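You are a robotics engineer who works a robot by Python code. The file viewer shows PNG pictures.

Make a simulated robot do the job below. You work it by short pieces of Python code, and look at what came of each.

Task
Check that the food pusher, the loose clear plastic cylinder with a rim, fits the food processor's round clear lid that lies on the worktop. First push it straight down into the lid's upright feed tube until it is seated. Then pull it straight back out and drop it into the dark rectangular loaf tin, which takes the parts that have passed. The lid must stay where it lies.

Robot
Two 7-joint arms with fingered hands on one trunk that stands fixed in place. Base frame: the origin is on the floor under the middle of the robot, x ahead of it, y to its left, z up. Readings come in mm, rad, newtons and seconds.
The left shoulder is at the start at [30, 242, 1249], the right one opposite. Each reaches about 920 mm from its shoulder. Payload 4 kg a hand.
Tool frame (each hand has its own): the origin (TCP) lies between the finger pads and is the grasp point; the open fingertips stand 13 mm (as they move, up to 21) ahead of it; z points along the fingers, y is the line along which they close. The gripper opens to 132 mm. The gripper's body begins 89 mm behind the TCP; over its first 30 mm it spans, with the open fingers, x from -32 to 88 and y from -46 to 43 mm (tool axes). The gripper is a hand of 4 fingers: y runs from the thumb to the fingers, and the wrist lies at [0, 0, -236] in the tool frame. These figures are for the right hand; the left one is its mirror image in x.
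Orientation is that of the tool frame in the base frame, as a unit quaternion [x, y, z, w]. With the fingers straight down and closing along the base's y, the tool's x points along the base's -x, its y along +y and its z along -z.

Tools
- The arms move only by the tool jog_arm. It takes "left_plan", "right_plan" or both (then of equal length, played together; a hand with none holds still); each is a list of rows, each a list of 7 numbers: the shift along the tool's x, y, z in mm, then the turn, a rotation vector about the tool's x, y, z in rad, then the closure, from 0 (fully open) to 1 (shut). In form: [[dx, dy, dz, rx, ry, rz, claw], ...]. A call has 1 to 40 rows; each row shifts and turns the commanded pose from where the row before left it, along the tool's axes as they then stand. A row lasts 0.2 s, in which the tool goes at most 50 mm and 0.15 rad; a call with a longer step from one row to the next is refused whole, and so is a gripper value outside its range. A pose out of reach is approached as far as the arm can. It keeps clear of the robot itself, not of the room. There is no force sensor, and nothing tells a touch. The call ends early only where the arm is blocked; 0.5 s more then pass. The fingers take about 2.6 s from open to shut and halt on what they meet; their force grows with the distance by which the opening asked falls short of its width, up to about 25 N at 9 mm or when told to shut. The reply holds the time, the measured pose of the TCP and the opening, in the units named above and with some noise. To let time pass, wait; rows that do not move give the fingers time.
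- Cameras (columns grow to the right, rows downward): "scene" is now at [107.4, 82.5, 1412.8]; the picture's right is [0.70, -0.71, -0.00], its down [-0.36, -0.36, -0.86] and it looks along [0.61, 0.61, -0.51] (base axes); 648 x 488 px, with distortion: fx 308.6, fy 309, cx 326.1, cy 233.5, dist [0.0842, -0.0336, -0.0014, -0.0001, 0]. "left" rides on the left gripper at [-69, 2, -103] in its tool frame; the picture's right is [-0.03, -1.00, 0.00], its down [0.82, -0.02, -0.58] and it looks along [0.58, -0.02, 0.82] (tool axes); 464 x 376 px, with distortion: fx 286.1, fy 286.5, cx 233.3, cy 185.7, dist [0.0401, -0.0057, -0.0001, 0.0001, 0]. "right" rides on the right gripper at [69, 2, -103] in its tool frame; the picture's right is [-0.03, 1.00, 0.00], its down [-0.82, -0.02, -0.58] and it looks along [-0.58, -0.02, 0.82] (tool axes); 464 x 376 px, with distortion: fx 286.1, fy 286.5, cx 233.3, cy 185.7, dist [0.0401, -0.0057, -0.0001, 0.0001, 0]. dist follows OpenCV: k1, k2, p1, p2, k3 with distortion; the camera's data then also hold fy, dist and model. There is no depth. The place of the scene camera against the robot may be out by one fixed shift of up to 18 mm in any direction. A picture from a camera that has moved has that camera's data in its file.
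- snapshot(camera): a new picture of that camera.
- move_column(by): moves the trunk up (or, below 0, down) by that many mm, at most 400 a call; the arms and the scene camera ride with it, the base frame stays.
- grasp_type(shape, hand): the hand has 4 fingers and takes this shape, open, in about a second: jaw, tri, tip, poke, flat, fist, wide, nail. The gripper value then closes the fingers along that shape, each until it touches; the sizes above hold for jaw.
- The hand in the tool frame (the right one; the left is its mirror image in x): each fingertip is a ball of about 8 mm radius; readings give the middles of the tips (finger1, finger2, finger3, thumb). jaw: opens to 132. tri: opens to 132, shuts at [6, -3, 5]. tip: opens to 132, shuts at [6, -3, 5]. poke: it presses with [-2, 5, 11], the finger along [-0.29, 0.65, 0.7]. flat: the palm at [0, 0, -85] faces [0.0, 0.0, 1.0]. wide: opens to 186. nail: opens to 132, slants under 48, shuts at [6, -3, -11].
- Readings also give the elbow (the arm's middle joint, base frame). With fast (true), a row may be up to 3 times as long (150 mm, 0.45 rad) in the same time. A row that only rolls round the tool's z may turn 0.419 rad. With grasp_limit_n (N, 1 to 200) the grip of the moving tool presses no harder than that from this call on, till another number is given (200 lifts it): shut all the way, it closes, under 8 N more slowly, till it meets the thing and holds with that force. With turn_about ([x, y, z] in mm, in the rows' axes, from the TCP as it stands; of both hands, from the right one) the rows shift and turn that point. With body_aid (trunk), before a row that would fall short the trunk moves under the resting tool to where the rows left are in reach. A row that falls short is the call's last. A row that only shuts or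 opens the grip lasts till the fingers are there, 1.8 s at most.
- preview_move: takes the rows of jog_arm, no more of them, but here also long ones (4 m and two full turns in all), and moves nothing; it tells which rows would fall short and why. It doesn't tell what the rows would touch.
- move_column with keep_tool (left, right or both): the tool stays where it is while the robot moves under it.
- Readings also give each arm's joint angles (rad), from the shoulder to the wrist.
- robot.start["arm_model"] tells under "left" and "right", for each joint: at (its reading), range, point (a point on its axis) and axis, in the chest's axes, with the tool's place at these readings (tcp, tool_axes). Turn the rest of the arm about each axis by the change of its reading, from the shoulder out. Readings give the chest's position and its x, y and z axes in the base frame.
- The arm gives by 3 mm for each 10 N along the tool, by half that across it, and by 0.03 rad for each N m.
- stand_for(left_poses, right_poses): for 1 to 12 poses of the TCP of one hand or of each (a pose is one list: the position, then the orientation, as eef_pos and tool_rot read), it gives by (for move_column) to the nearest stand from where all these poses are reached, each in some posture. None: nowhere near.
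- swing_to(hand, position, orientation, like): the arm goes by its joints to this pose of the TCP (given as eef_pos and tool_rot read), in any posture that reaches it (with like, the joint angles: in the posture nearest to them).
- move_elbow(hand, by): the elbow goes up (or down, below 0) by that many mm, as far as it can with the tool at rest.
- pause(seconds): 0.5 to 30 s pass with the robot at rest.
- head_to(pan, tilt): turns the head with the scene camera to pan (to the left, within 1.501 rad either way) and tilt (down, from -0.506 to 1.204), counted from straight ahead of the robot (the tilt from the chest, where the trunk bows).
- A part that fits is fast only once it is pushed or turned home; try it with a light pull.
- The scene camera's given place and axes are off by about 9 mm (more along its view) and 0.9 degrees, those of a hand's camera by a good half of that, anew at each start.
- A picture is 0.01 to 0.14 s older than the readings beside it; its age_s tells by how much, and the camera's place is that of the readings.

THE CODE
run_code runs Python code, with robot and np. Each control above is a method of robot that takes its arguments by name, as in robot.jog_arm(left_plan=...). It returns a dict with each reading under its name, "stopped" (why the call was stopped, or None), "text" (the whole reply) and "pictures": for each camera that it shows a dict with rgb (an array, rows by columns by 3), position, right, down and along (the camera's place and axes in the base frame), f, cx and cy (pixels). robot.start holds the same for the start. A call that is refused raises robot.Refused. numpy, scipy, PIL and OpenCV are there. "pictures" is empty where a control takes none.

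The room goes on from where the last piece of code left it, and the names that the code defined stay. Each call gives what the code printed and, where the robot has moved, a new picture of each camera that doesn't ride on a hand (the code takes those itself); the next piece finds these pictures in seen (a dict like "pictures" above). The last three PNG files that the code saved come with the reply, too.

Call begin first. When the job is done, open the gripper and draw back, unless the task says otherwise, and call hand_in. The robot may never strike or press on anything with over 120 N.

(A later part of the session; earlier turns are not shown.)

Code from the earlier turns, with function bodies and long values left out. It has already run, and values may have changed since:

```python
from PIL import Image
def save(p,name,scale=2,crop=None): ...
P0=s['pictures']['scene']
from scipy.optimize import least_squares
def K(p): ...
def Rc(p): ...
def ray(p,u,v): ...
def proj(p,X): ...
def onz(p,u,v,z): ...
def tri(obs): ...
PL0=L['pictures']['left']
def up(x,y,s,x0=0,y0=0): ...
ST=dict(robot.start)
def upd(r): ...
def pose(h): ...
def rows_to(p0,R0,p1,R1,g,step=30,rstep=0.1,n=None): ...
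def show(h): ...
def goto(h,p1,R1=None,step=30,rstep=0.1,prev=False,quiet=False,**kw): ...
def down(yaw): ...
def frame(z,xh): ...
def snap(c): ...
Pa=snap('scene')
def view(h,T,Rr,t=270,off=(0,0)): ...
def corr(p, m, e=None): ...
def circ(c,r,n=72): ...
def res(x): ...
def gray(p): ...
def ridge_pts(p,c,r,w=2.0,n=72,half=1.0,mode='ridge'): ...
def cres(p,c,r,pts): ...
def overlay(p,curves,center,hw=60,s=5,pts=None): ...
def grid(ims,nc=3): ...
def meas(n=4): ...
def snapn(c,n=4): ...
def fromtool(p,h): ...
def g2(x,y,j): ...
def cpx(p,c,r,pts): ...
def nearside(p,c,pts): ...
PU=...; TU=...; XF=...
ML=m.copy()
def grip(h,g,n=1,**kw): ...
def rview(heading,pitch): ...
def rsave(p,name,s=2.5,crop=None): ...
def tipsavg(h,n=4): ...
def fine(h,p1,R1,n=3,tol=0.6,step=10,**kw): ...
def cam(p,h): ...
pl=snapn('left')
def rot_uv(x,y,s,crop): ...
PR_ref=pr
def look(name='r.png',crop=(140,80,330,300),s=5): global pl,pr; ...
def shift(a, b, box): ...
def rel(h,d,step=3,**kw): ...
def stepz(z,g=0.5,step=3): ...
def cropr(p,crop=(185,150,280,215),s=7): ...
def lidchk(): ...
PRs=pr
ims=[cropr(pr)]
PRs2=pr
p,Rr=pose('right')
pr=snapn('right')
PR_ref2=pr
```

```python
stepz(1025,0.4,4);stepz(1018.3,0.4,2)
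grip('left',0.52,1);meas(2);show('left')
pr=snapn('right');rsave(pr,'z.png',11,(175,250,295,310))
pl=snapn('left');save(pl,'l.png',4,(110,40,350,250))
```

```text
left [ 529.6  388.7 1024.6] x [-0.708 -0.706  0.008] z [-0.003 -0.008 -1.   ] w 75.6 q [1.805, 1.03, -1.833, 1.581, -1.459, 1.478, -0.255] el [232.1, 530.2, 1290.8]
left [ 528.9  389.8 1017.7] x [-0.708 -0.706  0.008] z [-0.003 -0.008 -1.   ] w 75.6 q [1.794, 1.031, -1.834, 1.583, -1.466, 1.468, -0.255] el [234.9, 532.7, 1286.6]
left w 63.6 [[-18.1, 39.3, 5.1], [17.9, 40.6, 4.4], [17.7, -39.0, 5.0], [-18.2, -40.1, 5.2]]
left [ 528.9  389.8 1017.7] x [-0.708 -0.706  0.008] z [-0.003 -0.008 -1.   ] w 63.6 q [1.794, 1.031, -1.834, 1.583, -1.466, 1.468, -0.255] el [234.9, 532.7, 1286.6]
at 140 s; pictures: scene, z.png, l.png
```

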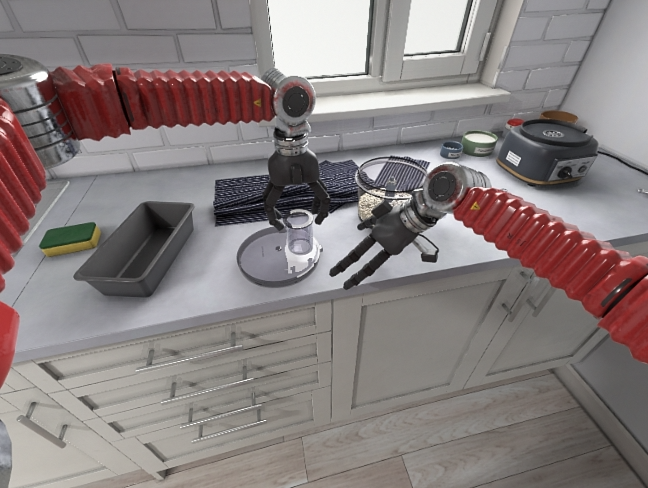

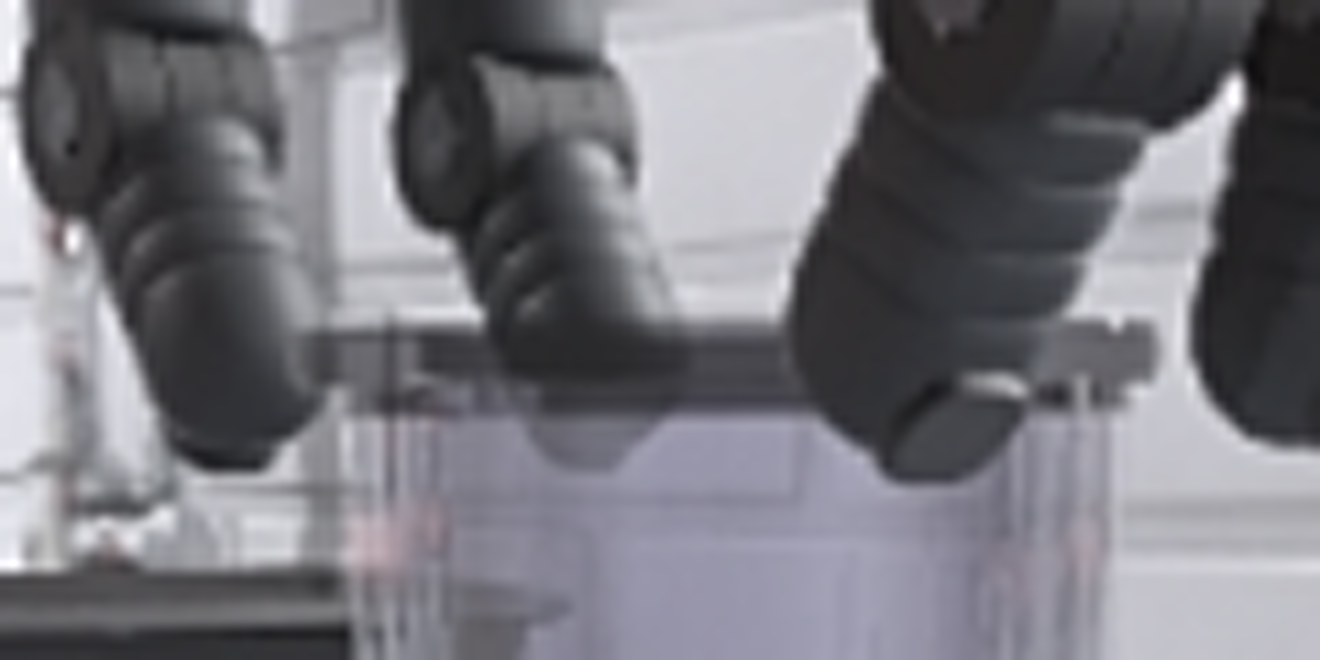

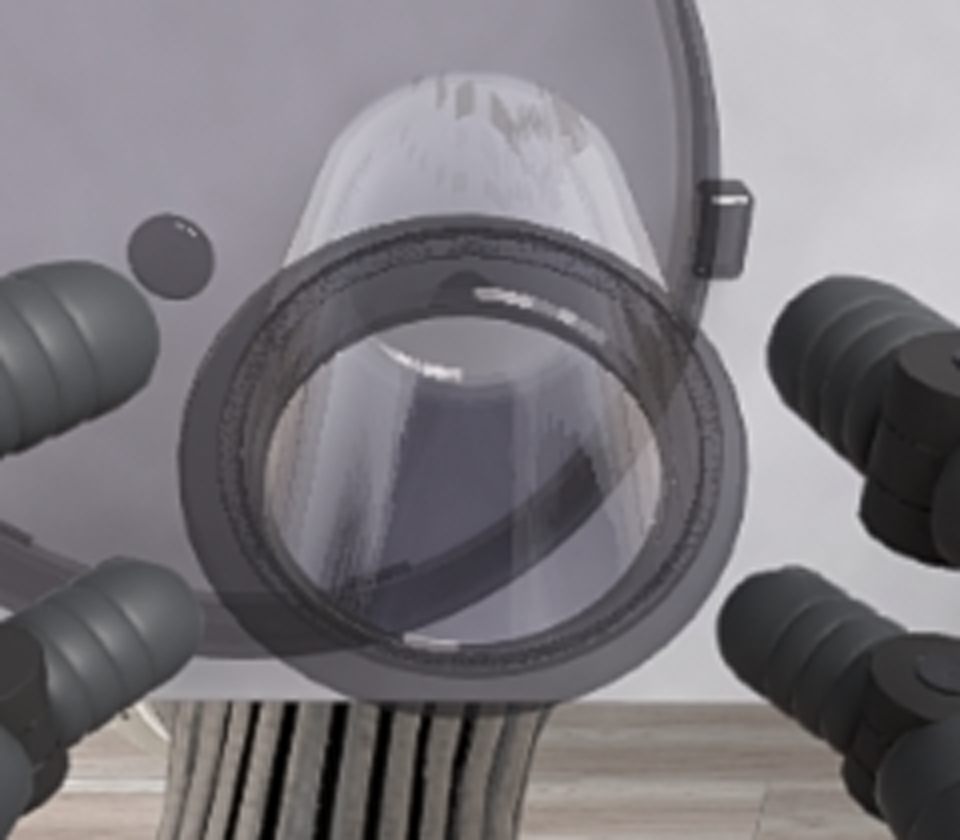

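```python
def lidchk2(): print('lid tab',shift(PR_ref2,pr,(172,138,215,168)),'lid left',shift(PR_ref2,pr,(320,140,362,195)),'bg',shift(PR_ref2,pr,(90,170,150,240)))
grip('left',1.0,1,grasp_limit_n=6);meas(1);grip('left',1.0,2,grasp_limit_n=10);meas(2);show('left')
pr=snapn('right');lidchk2();ims=[cropr(pr,(175,250,295,310),8)]
rel('left',[0,0,4],1);meas(2);show('left')
pr=snapn('right');lidchk2();ims.append(cropr(pr,(175,250,295,310),8))
Image.fromarray(grid(ims,1)).save('g.png');rsave(pr,'r.png',4,(140,120,380,330))
```

```text
left w 48.7 [[-19.0, 31.3, 5.4], [18.3, 31.7, 4.7], [18.1, -31.7, 5.2], [-18.4, -32.1, 4.9]]
left w 48.3 [[-17.7, 30.8, 4.7], [18.3, 31.7, 4.7], [18.1, -31.7, 5.2], [-18.5, -30.9, 4.6]]
left [ 528.9  389.8 1017.6] x [-0.708 -0.706  0.008] z [-0.003 -0.008 -1.   ] w 48.3 q [1.794, 1.031, -1.834, 1.583, -1.466, 1.468, -0.255] el [234.9, 532.7, 1286.6]
lid tab [-0.019 -0.067  0.996] lid left [ 0.004 -0.046  0.999] bg [ 0.029 -0.014  1.   ]
left [ 530.2   389.75 1022.15] x [-0.708 -0.706  0.008] z [-0.003 -0.008 -1.   ] w 48.3 q [1.799, 1.03, -1.831, 1.58, -1.463, 1.477, -0.257] el [235.5, 530.8, 1285.9]
lid tab [-0.014 -0.06   0.997] lid left [ 0.017 -0.036  0.999] bg [ 0.013 -0.011  1.   ]
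at 146 s; pictures: scene, g.png, r.png
```

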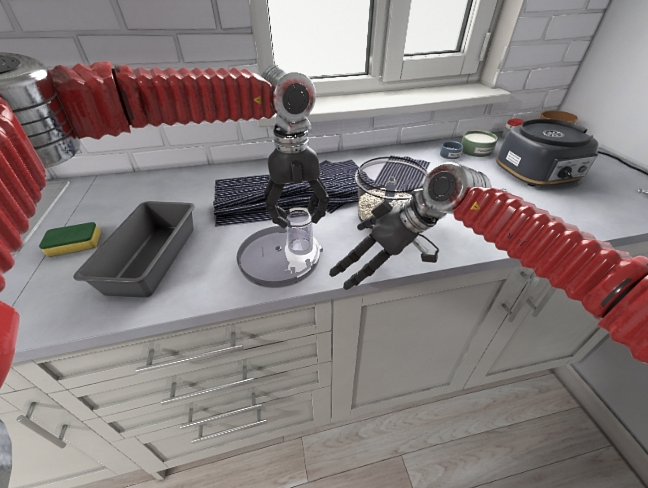

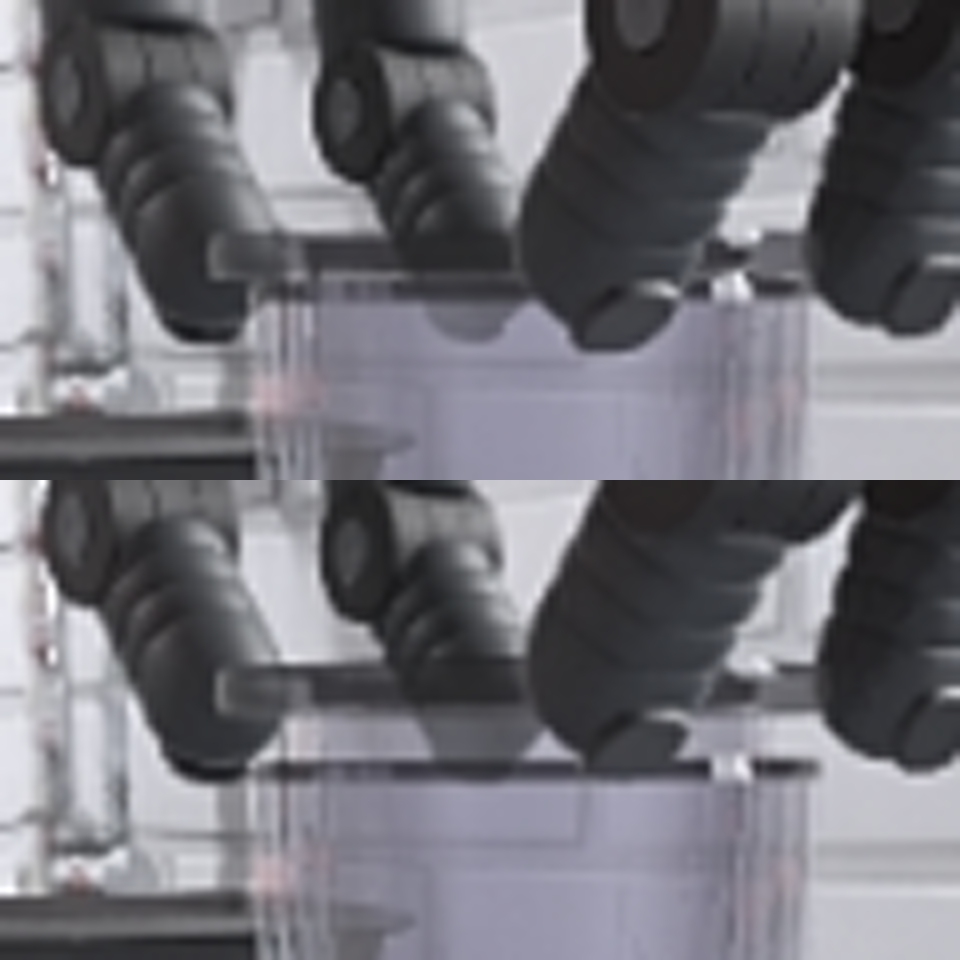

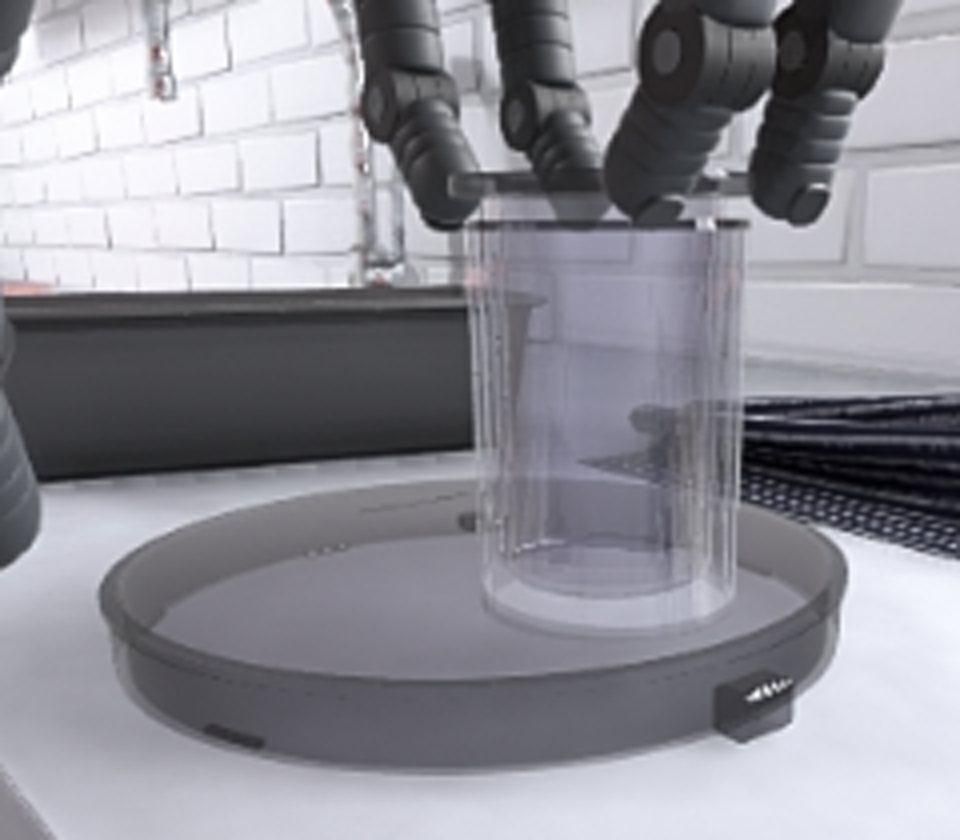

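```python
for z in (1032,1046,1062,1078,1094,1112):
    stepz(z,0.4,3);pr=snapn('right');lidchk2()
    s=shift(PR_ref2,pr,(172,138,215,168))
    if np.hypot(s[0],s[1])>1.5: print('LID MOVES');break
rsave(pr,'r.png',3.5,(140,120,380,376));pl=snapn('left');save(pl,'l.png',4,(110,20,350,250));print(ST['left_fingertips'])
```

```text
left [ 529.6  388.8 1032.3] x [-0.708 -0.706  0.008] z [-0.003 -0.008 -1.   ] w 48.3 q [1.813, 1.031, -1.822, 1.581, -1.456, 1.496, -0.255] el [231.1, 527.7, 1291.0]
lid tab [-0.099 -0.097  0.993] lid left [-0.003 -0.048  0.999] bg [ 0.006 -0.013  1.   ]
left [ 531.4  390.4 1046.3] x [-0.708 -0.706  0.008] z [-0.003 -0.008 -1.   ] w 48.3 q [1.831, 1.028, -1.81, 1.573, -1.447, 1.524, -0.26] el [234.6, 530.9, 1296.5]
lid tab [-0.036 -0.082  0.995] lid left [ 0.014 -0.034  0.999] bg [ 0.028 -0.015  1.   ]
left [ 528.2  389.4 1061.9] x [-0.708 -0.706  0.008] z [-0.003 -0.008 -1.   ] w 48.3 q [1.854, 1.031, -1.796, 1.578, -1.436, 1.557, -0.257] el [232.5, 529.4, 1300.0]
lid tab [-0.028 -0.073  0.996] lid left [ 0.001 -0.027  0.999] bg [ 0.028 -0.015  1.   ]
left [ 530.5  389.8 1076. ] x [-0.708 -0.706  0.008] z [-0.003 -0.008 -1.   ] w 48.3 q [1.873, 1.026, -1.782, 1.566, -1.424, 1.587, -0.26] el [233.1, 526.8, 1305.7]
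lid tab [-0.002 -0.035  0.998] lid left [0.055 0.01  0.999] bg [-0.035  0.001  1.   ]
left [ 530.6  389.6 1095.3] x [-0.708 -0.706  0.008] z [-0.003 -0.008 -1.   ] w 48.3 q [1.897, 1.019, -1.766, 1.553, -1.412, 1.627, -0.264] el [232.4, 527.0, 1310.1]
lid tab [-0.027 -0.08   0.996] lid left [ 0.026 -0.034  0.999] bg [ 0.062 -0.019  1.   ]
left [ 531.4  388.6 1111.9] x [-0.708 -0.706  0.008] z [-0.003 -0.008 -1.   ] w 48.3 q [1.918, 1.011, -1.751, 1.541, -1.4, 1.66, -0.265] el [230.9, 524.9, 1316.7]
lid tab [-0.014 -0.049  0.998] lid left [ 0.04  -0.013  0.999] bg [ 0.001 -0.008  1.   ]
[[-18.3, 30.9, 4.8], [18.3, 31.7, 4.7], [18.1, -31.7, 5.2], [-18.1, -30.8, 5.1]]
at 158 s; pictures: scene, r.png, l.png
```

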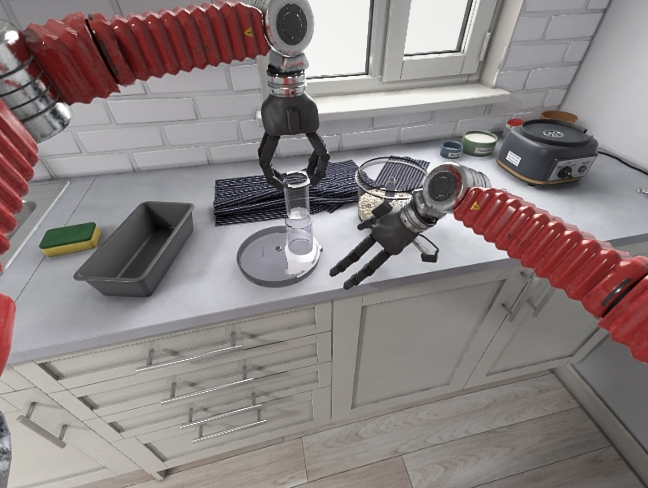

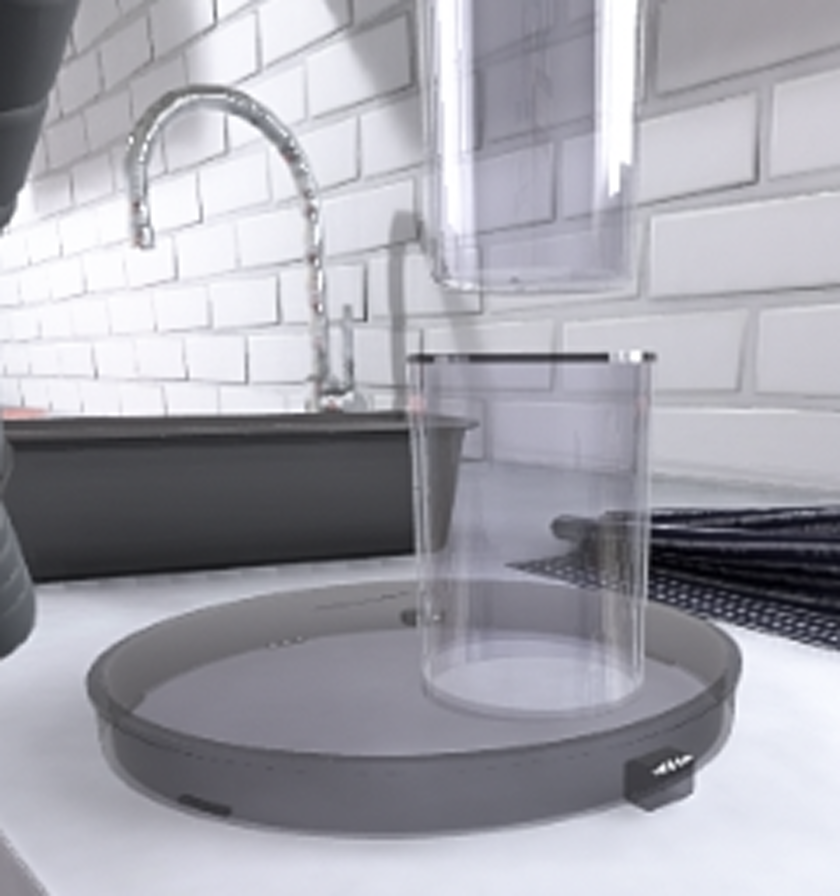

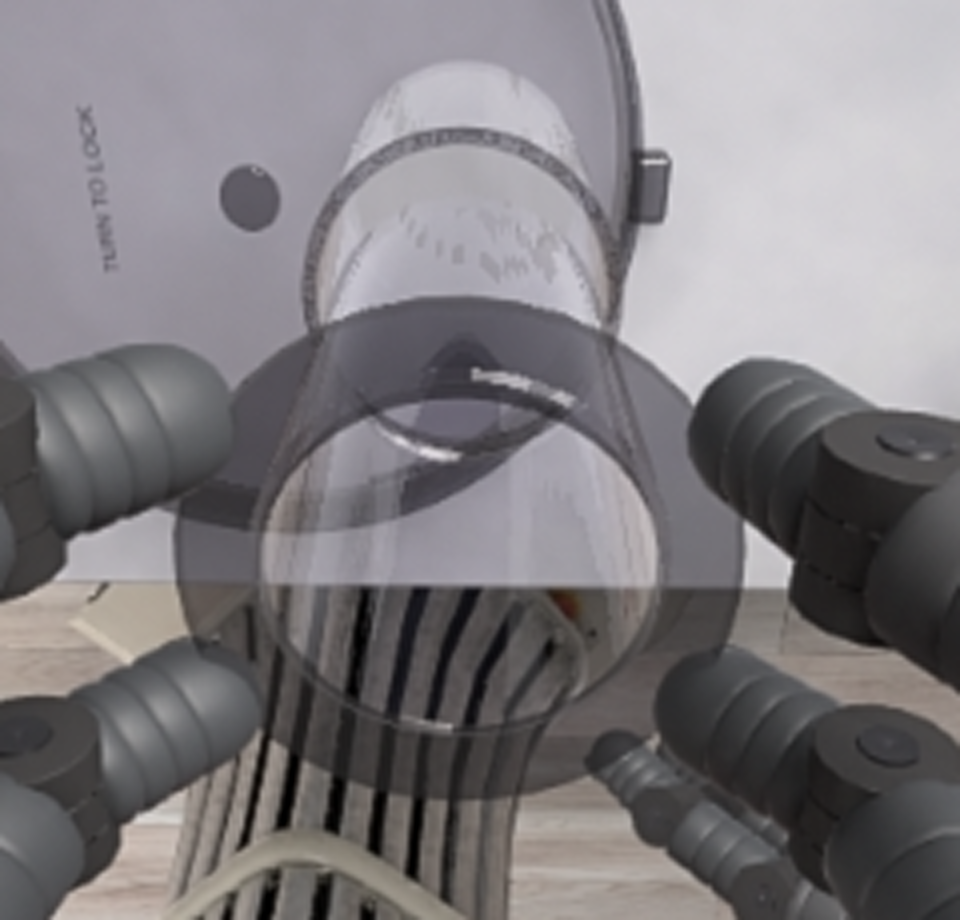

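```python
e=np.array([1,1,0])/2**.5; f_=np.array([-1,1,0])/2**.5
print('scene check',proj(P0,TU),up(351,323,4,280,200),proj(P0,PU),up(930,499,4,280,200),proj(P0,XF[0]),up(251,426,4,280,200))
def rs_(x):
    q=corr(P0,np.r_[x]);return np.r_[x[:3]/7,x[3:]/0.01,proj(q,TU)[0]-up(351,323,4,280,200),proj(q,PU)[0]-up(930,499,4,280,200),proj(q,XF[0])[0]-up(251,426,4,280,200),proj(q,XF[4])[0]-up(476,308,4,280,200),proj(q,XF[5])[0]-up(768,195,4,280,200)]
os_=least_squares(rs_,np.zeros(6),x_scale=[1,1,1,.003,.003,.003]);MS=os_.x;print(MS,os_.fun[6:])
S0=corr(P0,MS);Sa=corr(Pa,MS);L0=corr(PL0,ML)
print('tin near right',tri([(S0,*up(345,470,4,130,200)),(L0,*up(389,325,2))]),'near left',tri([(S0,*up(132,424,4,130,200)),(L0,*up(258,388,2))]))
for z in (975,):
    cs=np.array([onz(S0,*up(x,y,4,130,200),z) for x,y in ((403,172),(566,205),(345,470),(130,420))]);print(cs,cs.mean(0))
print('tin foot',onz(S0,*up(355,533,4,130,200),910),onz(S0,*up(212,503,4,130,200),910))
w=onz(S0,300,214.5,910);print('wall',w@e,'edge',onz(S0,300,363.5,910)@e)
def onplane(p,u,v,n,d):
    o,dd=ray(p,u,v);return o+dd*(d-o@n)/(dd@n)
for nm,(x,y),dep in (('cab front bottom R',(545,312),330),('cab front bottom L',(120,308),330),('cab back R',(570,250),0),('handle',(310,300),360)):
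    X=onplane(Sa,*up(x,y,1.5),e,w@e-dep);print(nm,X,X@e,X@f_)
print('tin',cs.mean(0)@e,cs.mean(0)@f_)
```

```text
scene check [[364.407 274.822]] (367.375, 280.375) [[506.893 316.436]] (512.125, 324.375) [[340.08  300.696]] (342.375, 306.125)
[-2.697 -8.025  6.795  0.002 -0.003 -0.004] [-0.313 -0.362 -0.006 -0.667 -0.103 -0.267  0.918  0.989 -0.445  0.297]
tin near right (array([269.468, 549.884, 977.37 ]), [np.float64(2.7736206449840015), np.float64(2.773620644984016)]) near left (array([212.343, 652.906, 977.84 ]), [np.float64(2.6540269921808592), np.float64(2.6540269921807034)])
[[429.379 770.936 975.   ]
 [482.156 662.004 975.   ]
 [271.582 549.256 975.   ]
 [214.365 656.44  975.   ]] [349.37  659.659 975.   ]
tin foot [277.324 572.218 910.   ] [235.137 644.763 910.   ]
wall 1144.813833263189 edge 526.8263224994442
cab front bottom R [ 489.449  662.872 1461.983] 814.8138332631889 122.6282658245389
cab front bottom L [ -67.492 1219.812 1460.496] 814.8138332631889 910.2613976899136
cab back R [ 722.595  896.416 1586.167] 1144.813833263189 122.90997827708756
handle [ 206.718  903.177 1477.911] 784.8138332631889 492.4710065464801
tin 713.4916145360314 219.40722933987962
at 158 s; pictures: none, as the robot has not moved
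```

```python
rel('left',[0,0,12],6)
p,Rr=pose('right');goto('right',p+[-20,-30,110],Rr,step=20,quiet=True);goto('right',[450,60,1100],rview(80,30),step=30)
Rl=pose('left')[1]
goto('left',[440,520,1122],Rl,step=15,quiet=True)
goto('left',[346,657,1100],Rl,step=15);meas(2)
pl=snapn('left');c=cam(pl,'left')
cs=np.array([onz(S0,*up(x,y,4,130,200),977.5) for x,y in ((403,172),(566,205),(345,470),(130,420))])
edge=np.vstack([np.linspace(cs[i],cs[(i+1)%4],25) for i in range(4)])
Image.fromarray(overlay(c,[edge,circ([346,657,912],23,36)],np.array([346,657,977.]),200,2.5)).save('a.png');print(ST['left_fingertips'])
```

```text
right [ 450.7   60.1 1099.7] x [-0.148 -0.85  -0.506] z [ 0.088  0.498 -0.863] w 131.9 q [1.628, 0.469, -1.436, 1.911, -1.534, 1.173, 1.625] el [358.5, -376.9, 1256.2]
   err [ 0.7  0.1 -0.3] [ 0.001 -0.006 -0.002]
left [ 347.1  658.2 1098.4] x [-0.708 -0.706  0.008] z [-0.003 -0.008 -1.   ] w 47.7 q [1.941, 1.635, -1.628, 1.534, -1.593, 1.848, -0.89] el [35.6, 598.7, 1250.9]
   err [ 1.1  1.2 -1.6] [0. 0. 0.]
[[-17.7, 32.1, 5.2], [18.3, 31.7, 4.7], [18.1, -31.7, 5.2], [-19.9, -30.6, 4.9]]
at 169 s; pictures: scene, a.png
```

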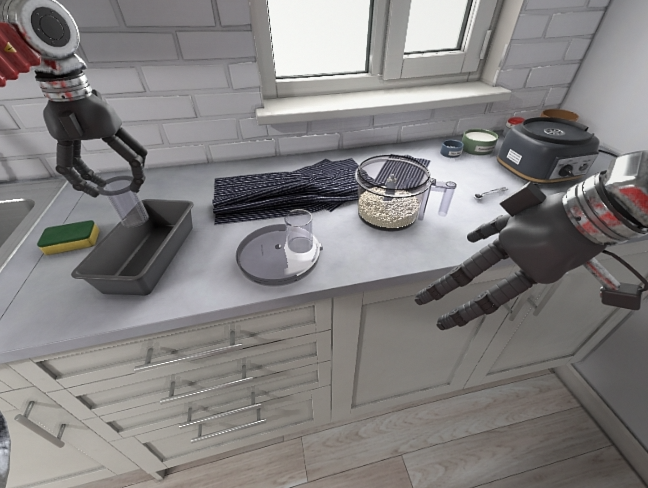

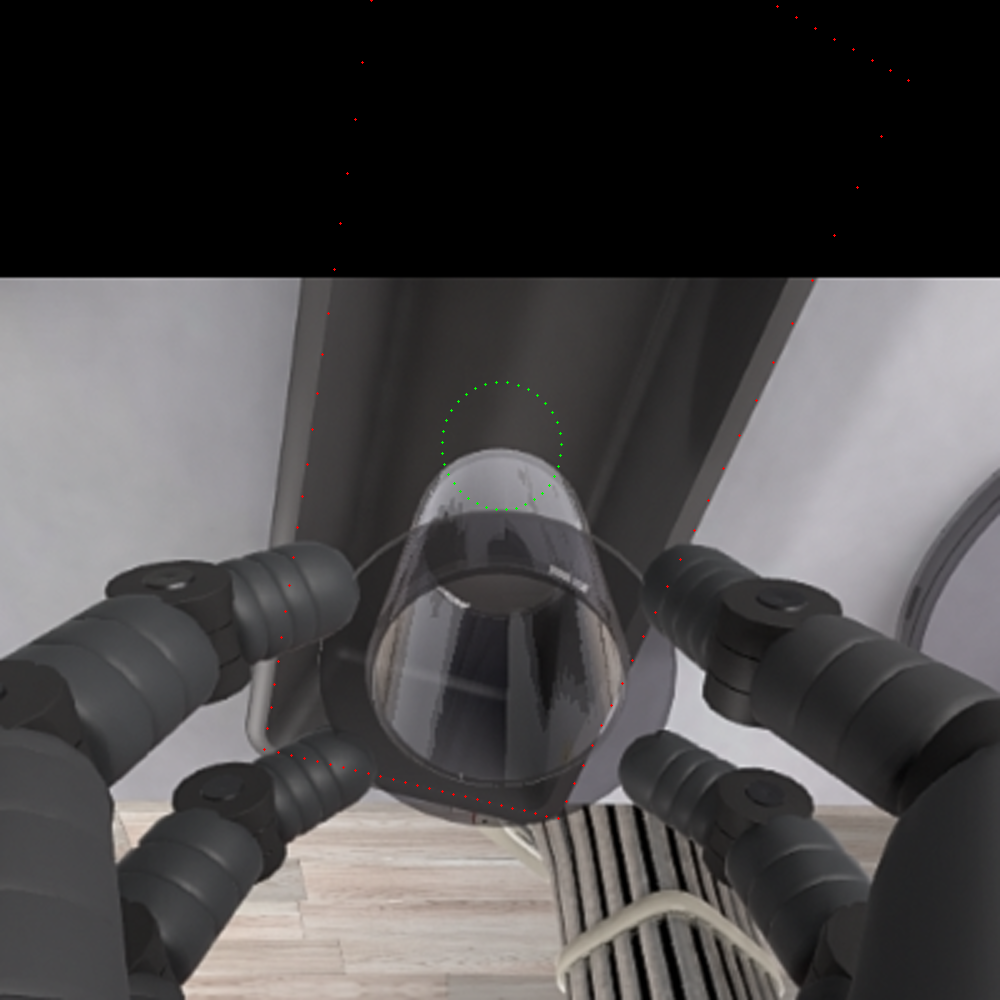

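```python
p,_=pose('left');rel('left',[345-p[0],658-p[1],1030-p[2]],8);meas(1);show('left')
p,_=pose('left');rel('left',[0,0,1006-p[2]],4);meas(2);show('left');print(ST['left_fingertips'])
pl=snapn('left');save(pl,'l.png',2.2)
ps=snap('scene');save(ps,'s.png',5,(40,150,240,310))
```

```text
left [ 344.6  658.5 1030.6] x [-0.708 -0.706  0.008] z [-0.003 -0.008 -1.   ] w 48.0 q [1.834, 1.674, -1.705, 1.574, -1.585, 1.665, -0.885] el [24.1, 597.7, 1240.7]
left [ 346.2  657.7 1006.9] x [-0.708 -0.706  0.008] z [-0.003 -0.008 -1.   ] w 48.0 q [1.794, 1.679, -1.737, 1.58, -1.583, 1.592, -0.885] el [22.2, 595.5, 1237.3]
[[-17.4, 30.6, 5.0], [18.3, 31.7, 4.7], [18.1, -31.7, 5.2], [-19.9, -30.6, 4.9]]
at 174 s; pictures: scene, l.png, s.png
```

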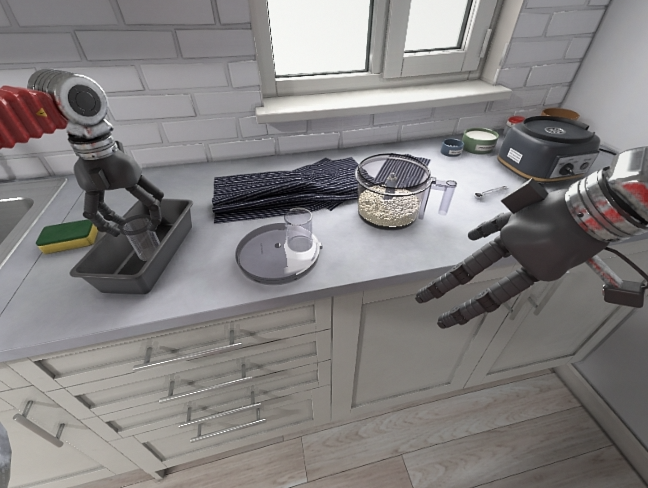

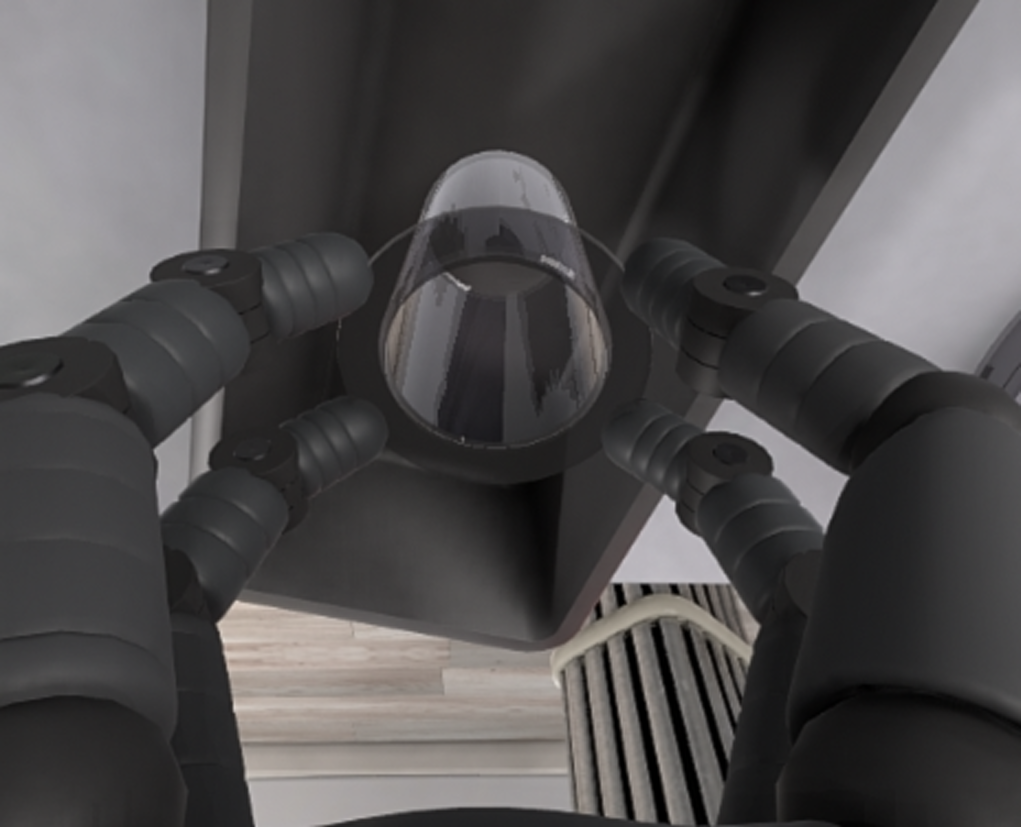

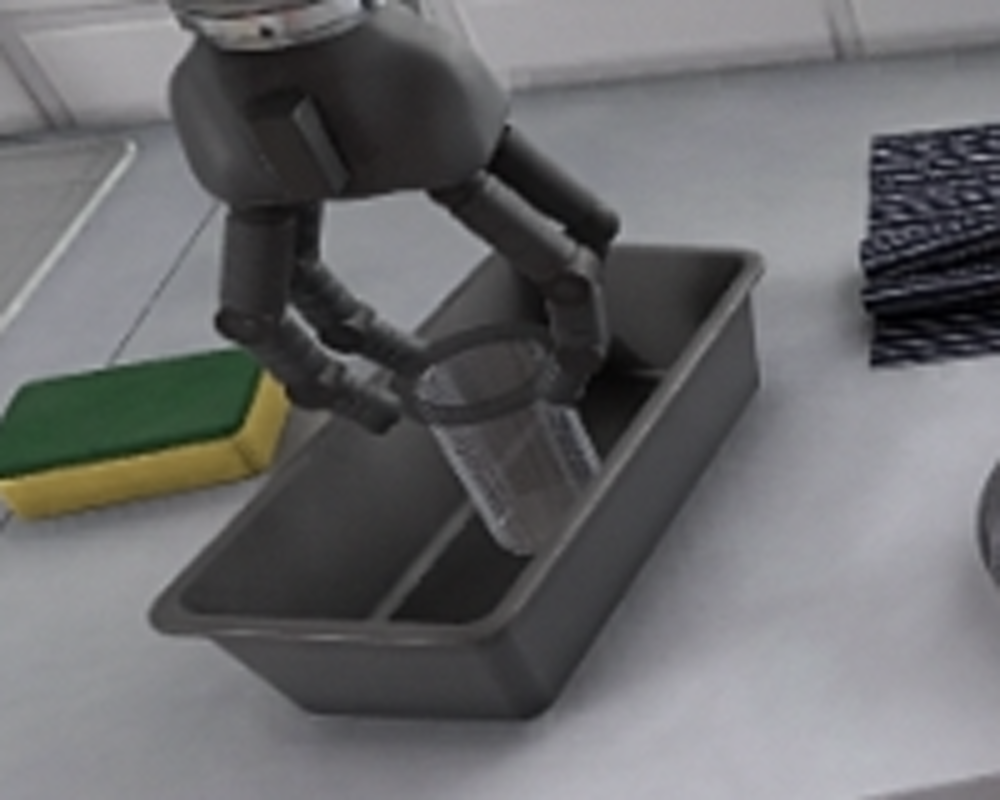

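```python
grip('left',0.42,2,grasp_limit_n=200);meas(3)
pl=snapn('left');a=pl['rgb']
rel('left',[0,0,85],8);meas(2);show('left')
pl=snapn('left');save(np.hstack([a,pl['rgb']]),'l.png',1.6)
ps=snap('scene');save(ps,'s.png',5,(40,150,240,310))
```

```text
left w 75.1 [[-18.1, 46.1, 5.1], [18.3, 46.3, 4.7], [17.5, -45.8, 5.0], [-19.6, -46.6, 5.2]]
left [ 344.3   658.3  1090.65] x [-0.708 -0.706  0.008] z [-0.003 -0.008 -1.   ] w 75.2 q [1.855, 1.646, -1.56, 1.548, -1.587, 1.831, -0.887] el [32.6, 597.8, 1244.2]
at 181 s; pictures: scene, l.png, s.png
```

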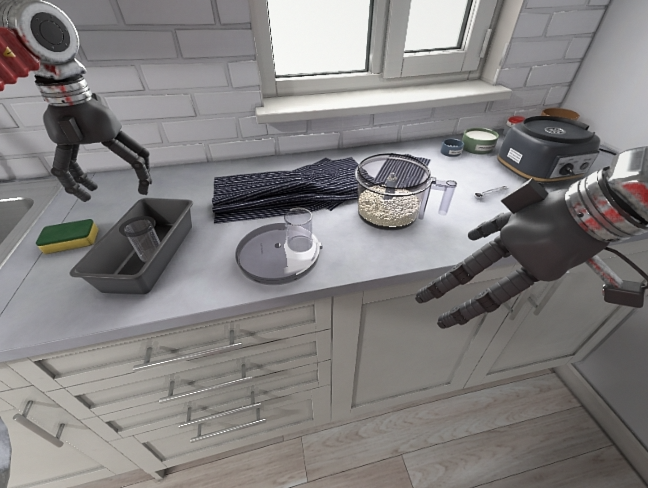

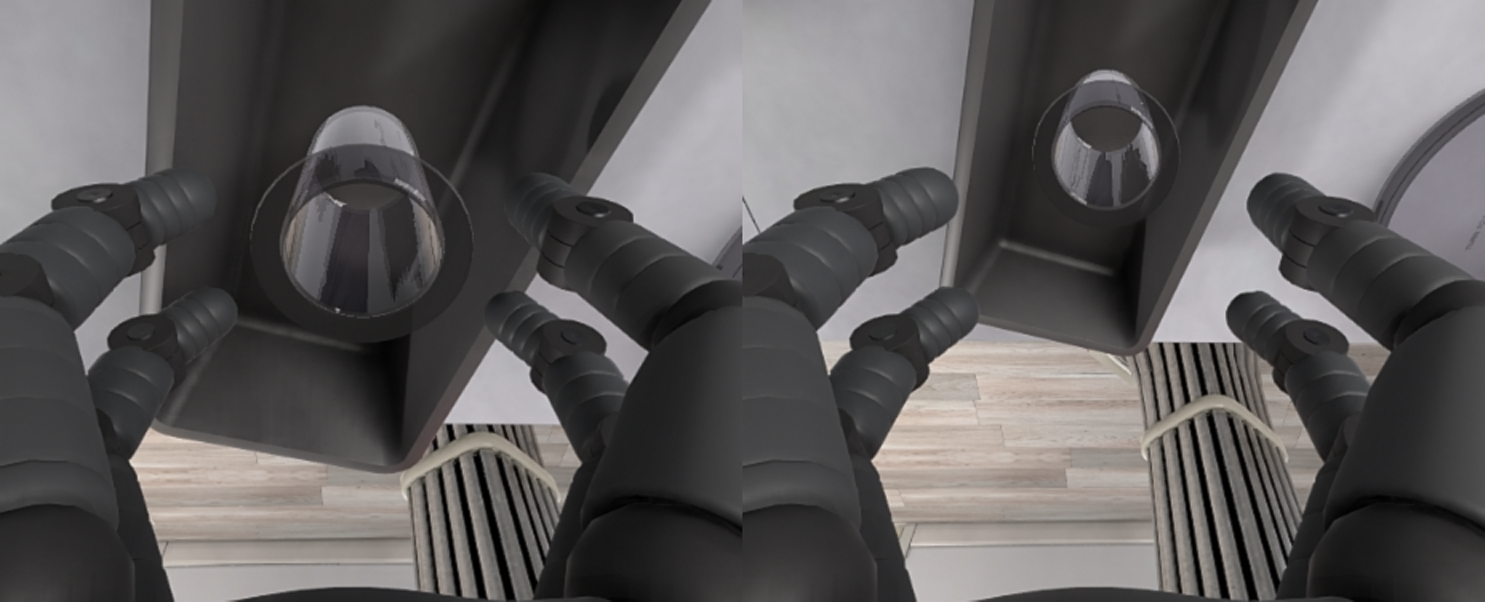

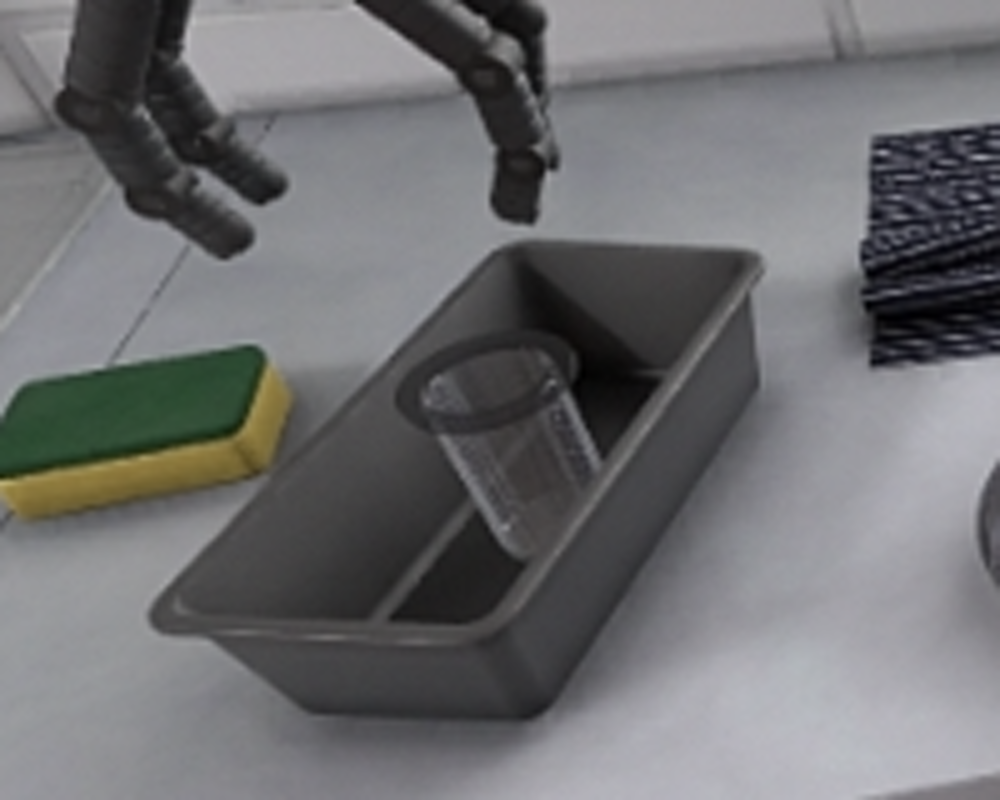

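```python
grip('left',0.0,1)
goto('left',[370,510,1170],step=20)
upd(robot.head_to(pan=0.782,tilt=0.531));upd(robot.pause(seconds=2))
ps=snap('scene');print(ps['position'],P0['position'],ps['along'],P0['along'])
for nm,b in (('lid',(298,270,392,350)),('tin front',(160,295,230,336)),('bowl',(428,225,505,310)),('sponge',(140,254,192,284)),('cloth',(286,222,425,268)),('drawers',(180,380,330,460))):
    print(nm,shift(P0,ps,b))
save(np.vstack([P0['rgb'][200:385,120:600],ps['rgb'][200:385,120:600]]),'cmp.png',2.8)
```

```text
left w 131.4 [[-18.1, 73.9, 6.2], [17.6, 74.1, 5.4], [18.6, -73.5, 6.2], [-18.6, -74.7, 4.8]]
left [ 369.4  510.  1168.4] x [-0.708 -0.706  0.008] z [-0.003 -0.008 -1.   ] w 131.9 q [1.892, 1.491, -1.398, 1.836, -1.412, 2.0, -0.403] el [82.4, 593.4, 1266.2]
   err [-0.6  0.  -1.6] [0. 0. 0.]
[ 107.7   82.5 1409.4] [ 107.4   82.5 1412.8] [ 0.611  0.608 -0.507] [ 0.611  0.608 -0.507]
lid [ 0.235 -1.055  0.972]
tin front [-0.386 -1.371  0.968]
bowl [ 0.672 -1.174  0.89 ]
sponge [-0.301 -1.244  0.973]
cloth [-0.231 -1.009  0.874]
drawers [-0.063 -1.012  0.94 ]
at 188 s; pictures: scene, cmp.png
```

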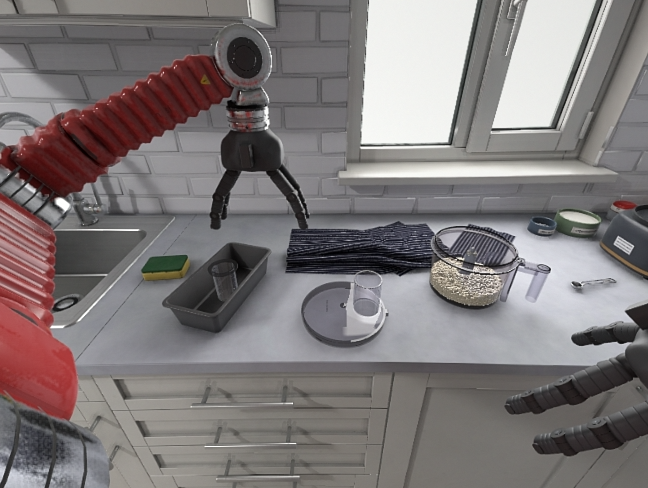

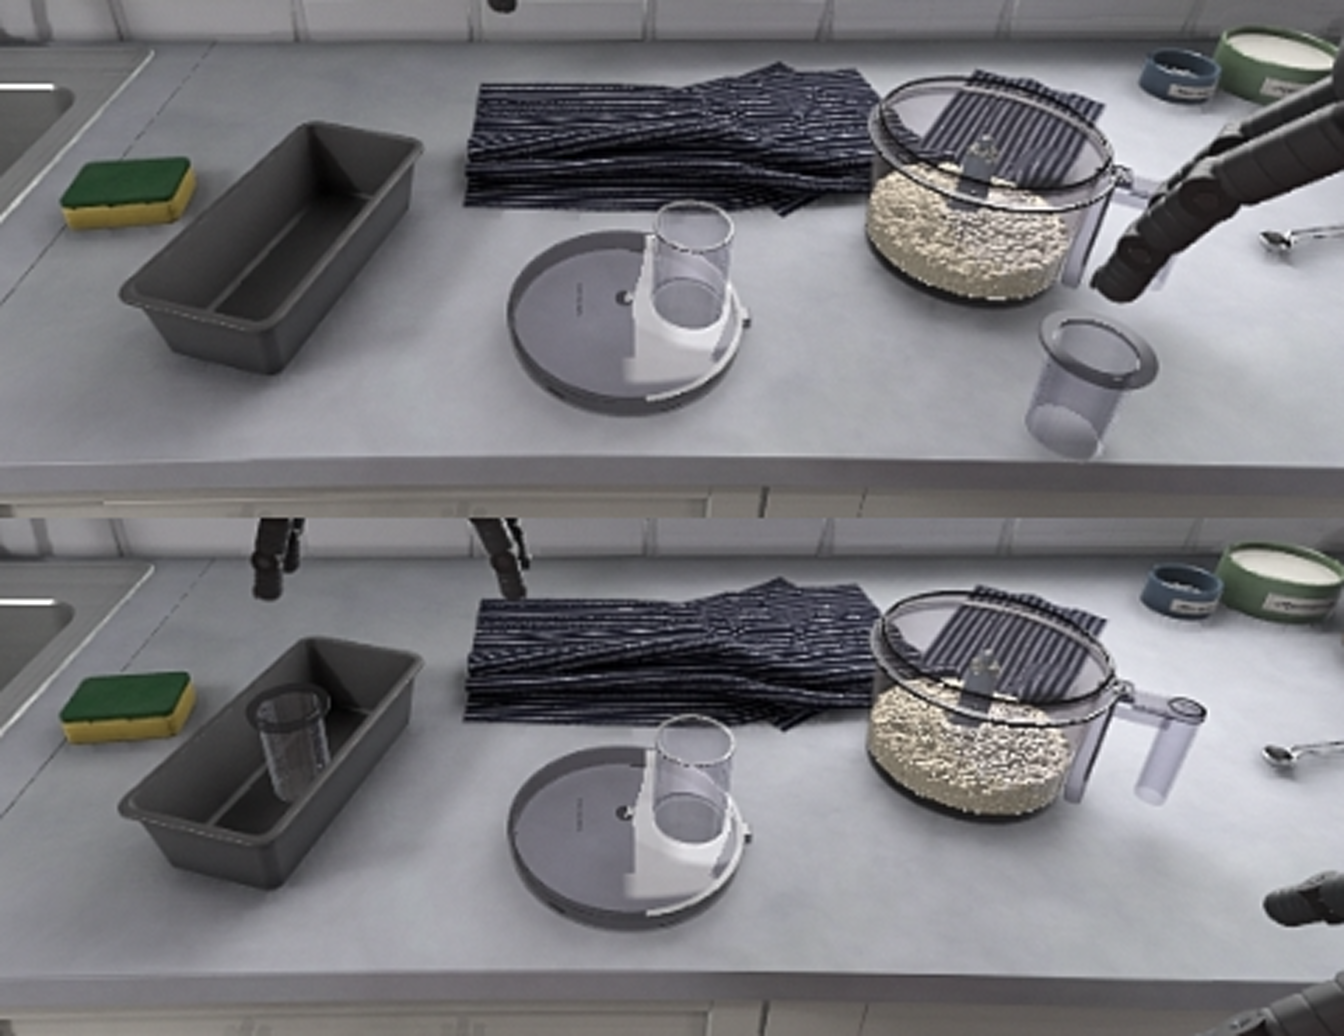

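Request:
hand_in()

```text
Handed in.
```

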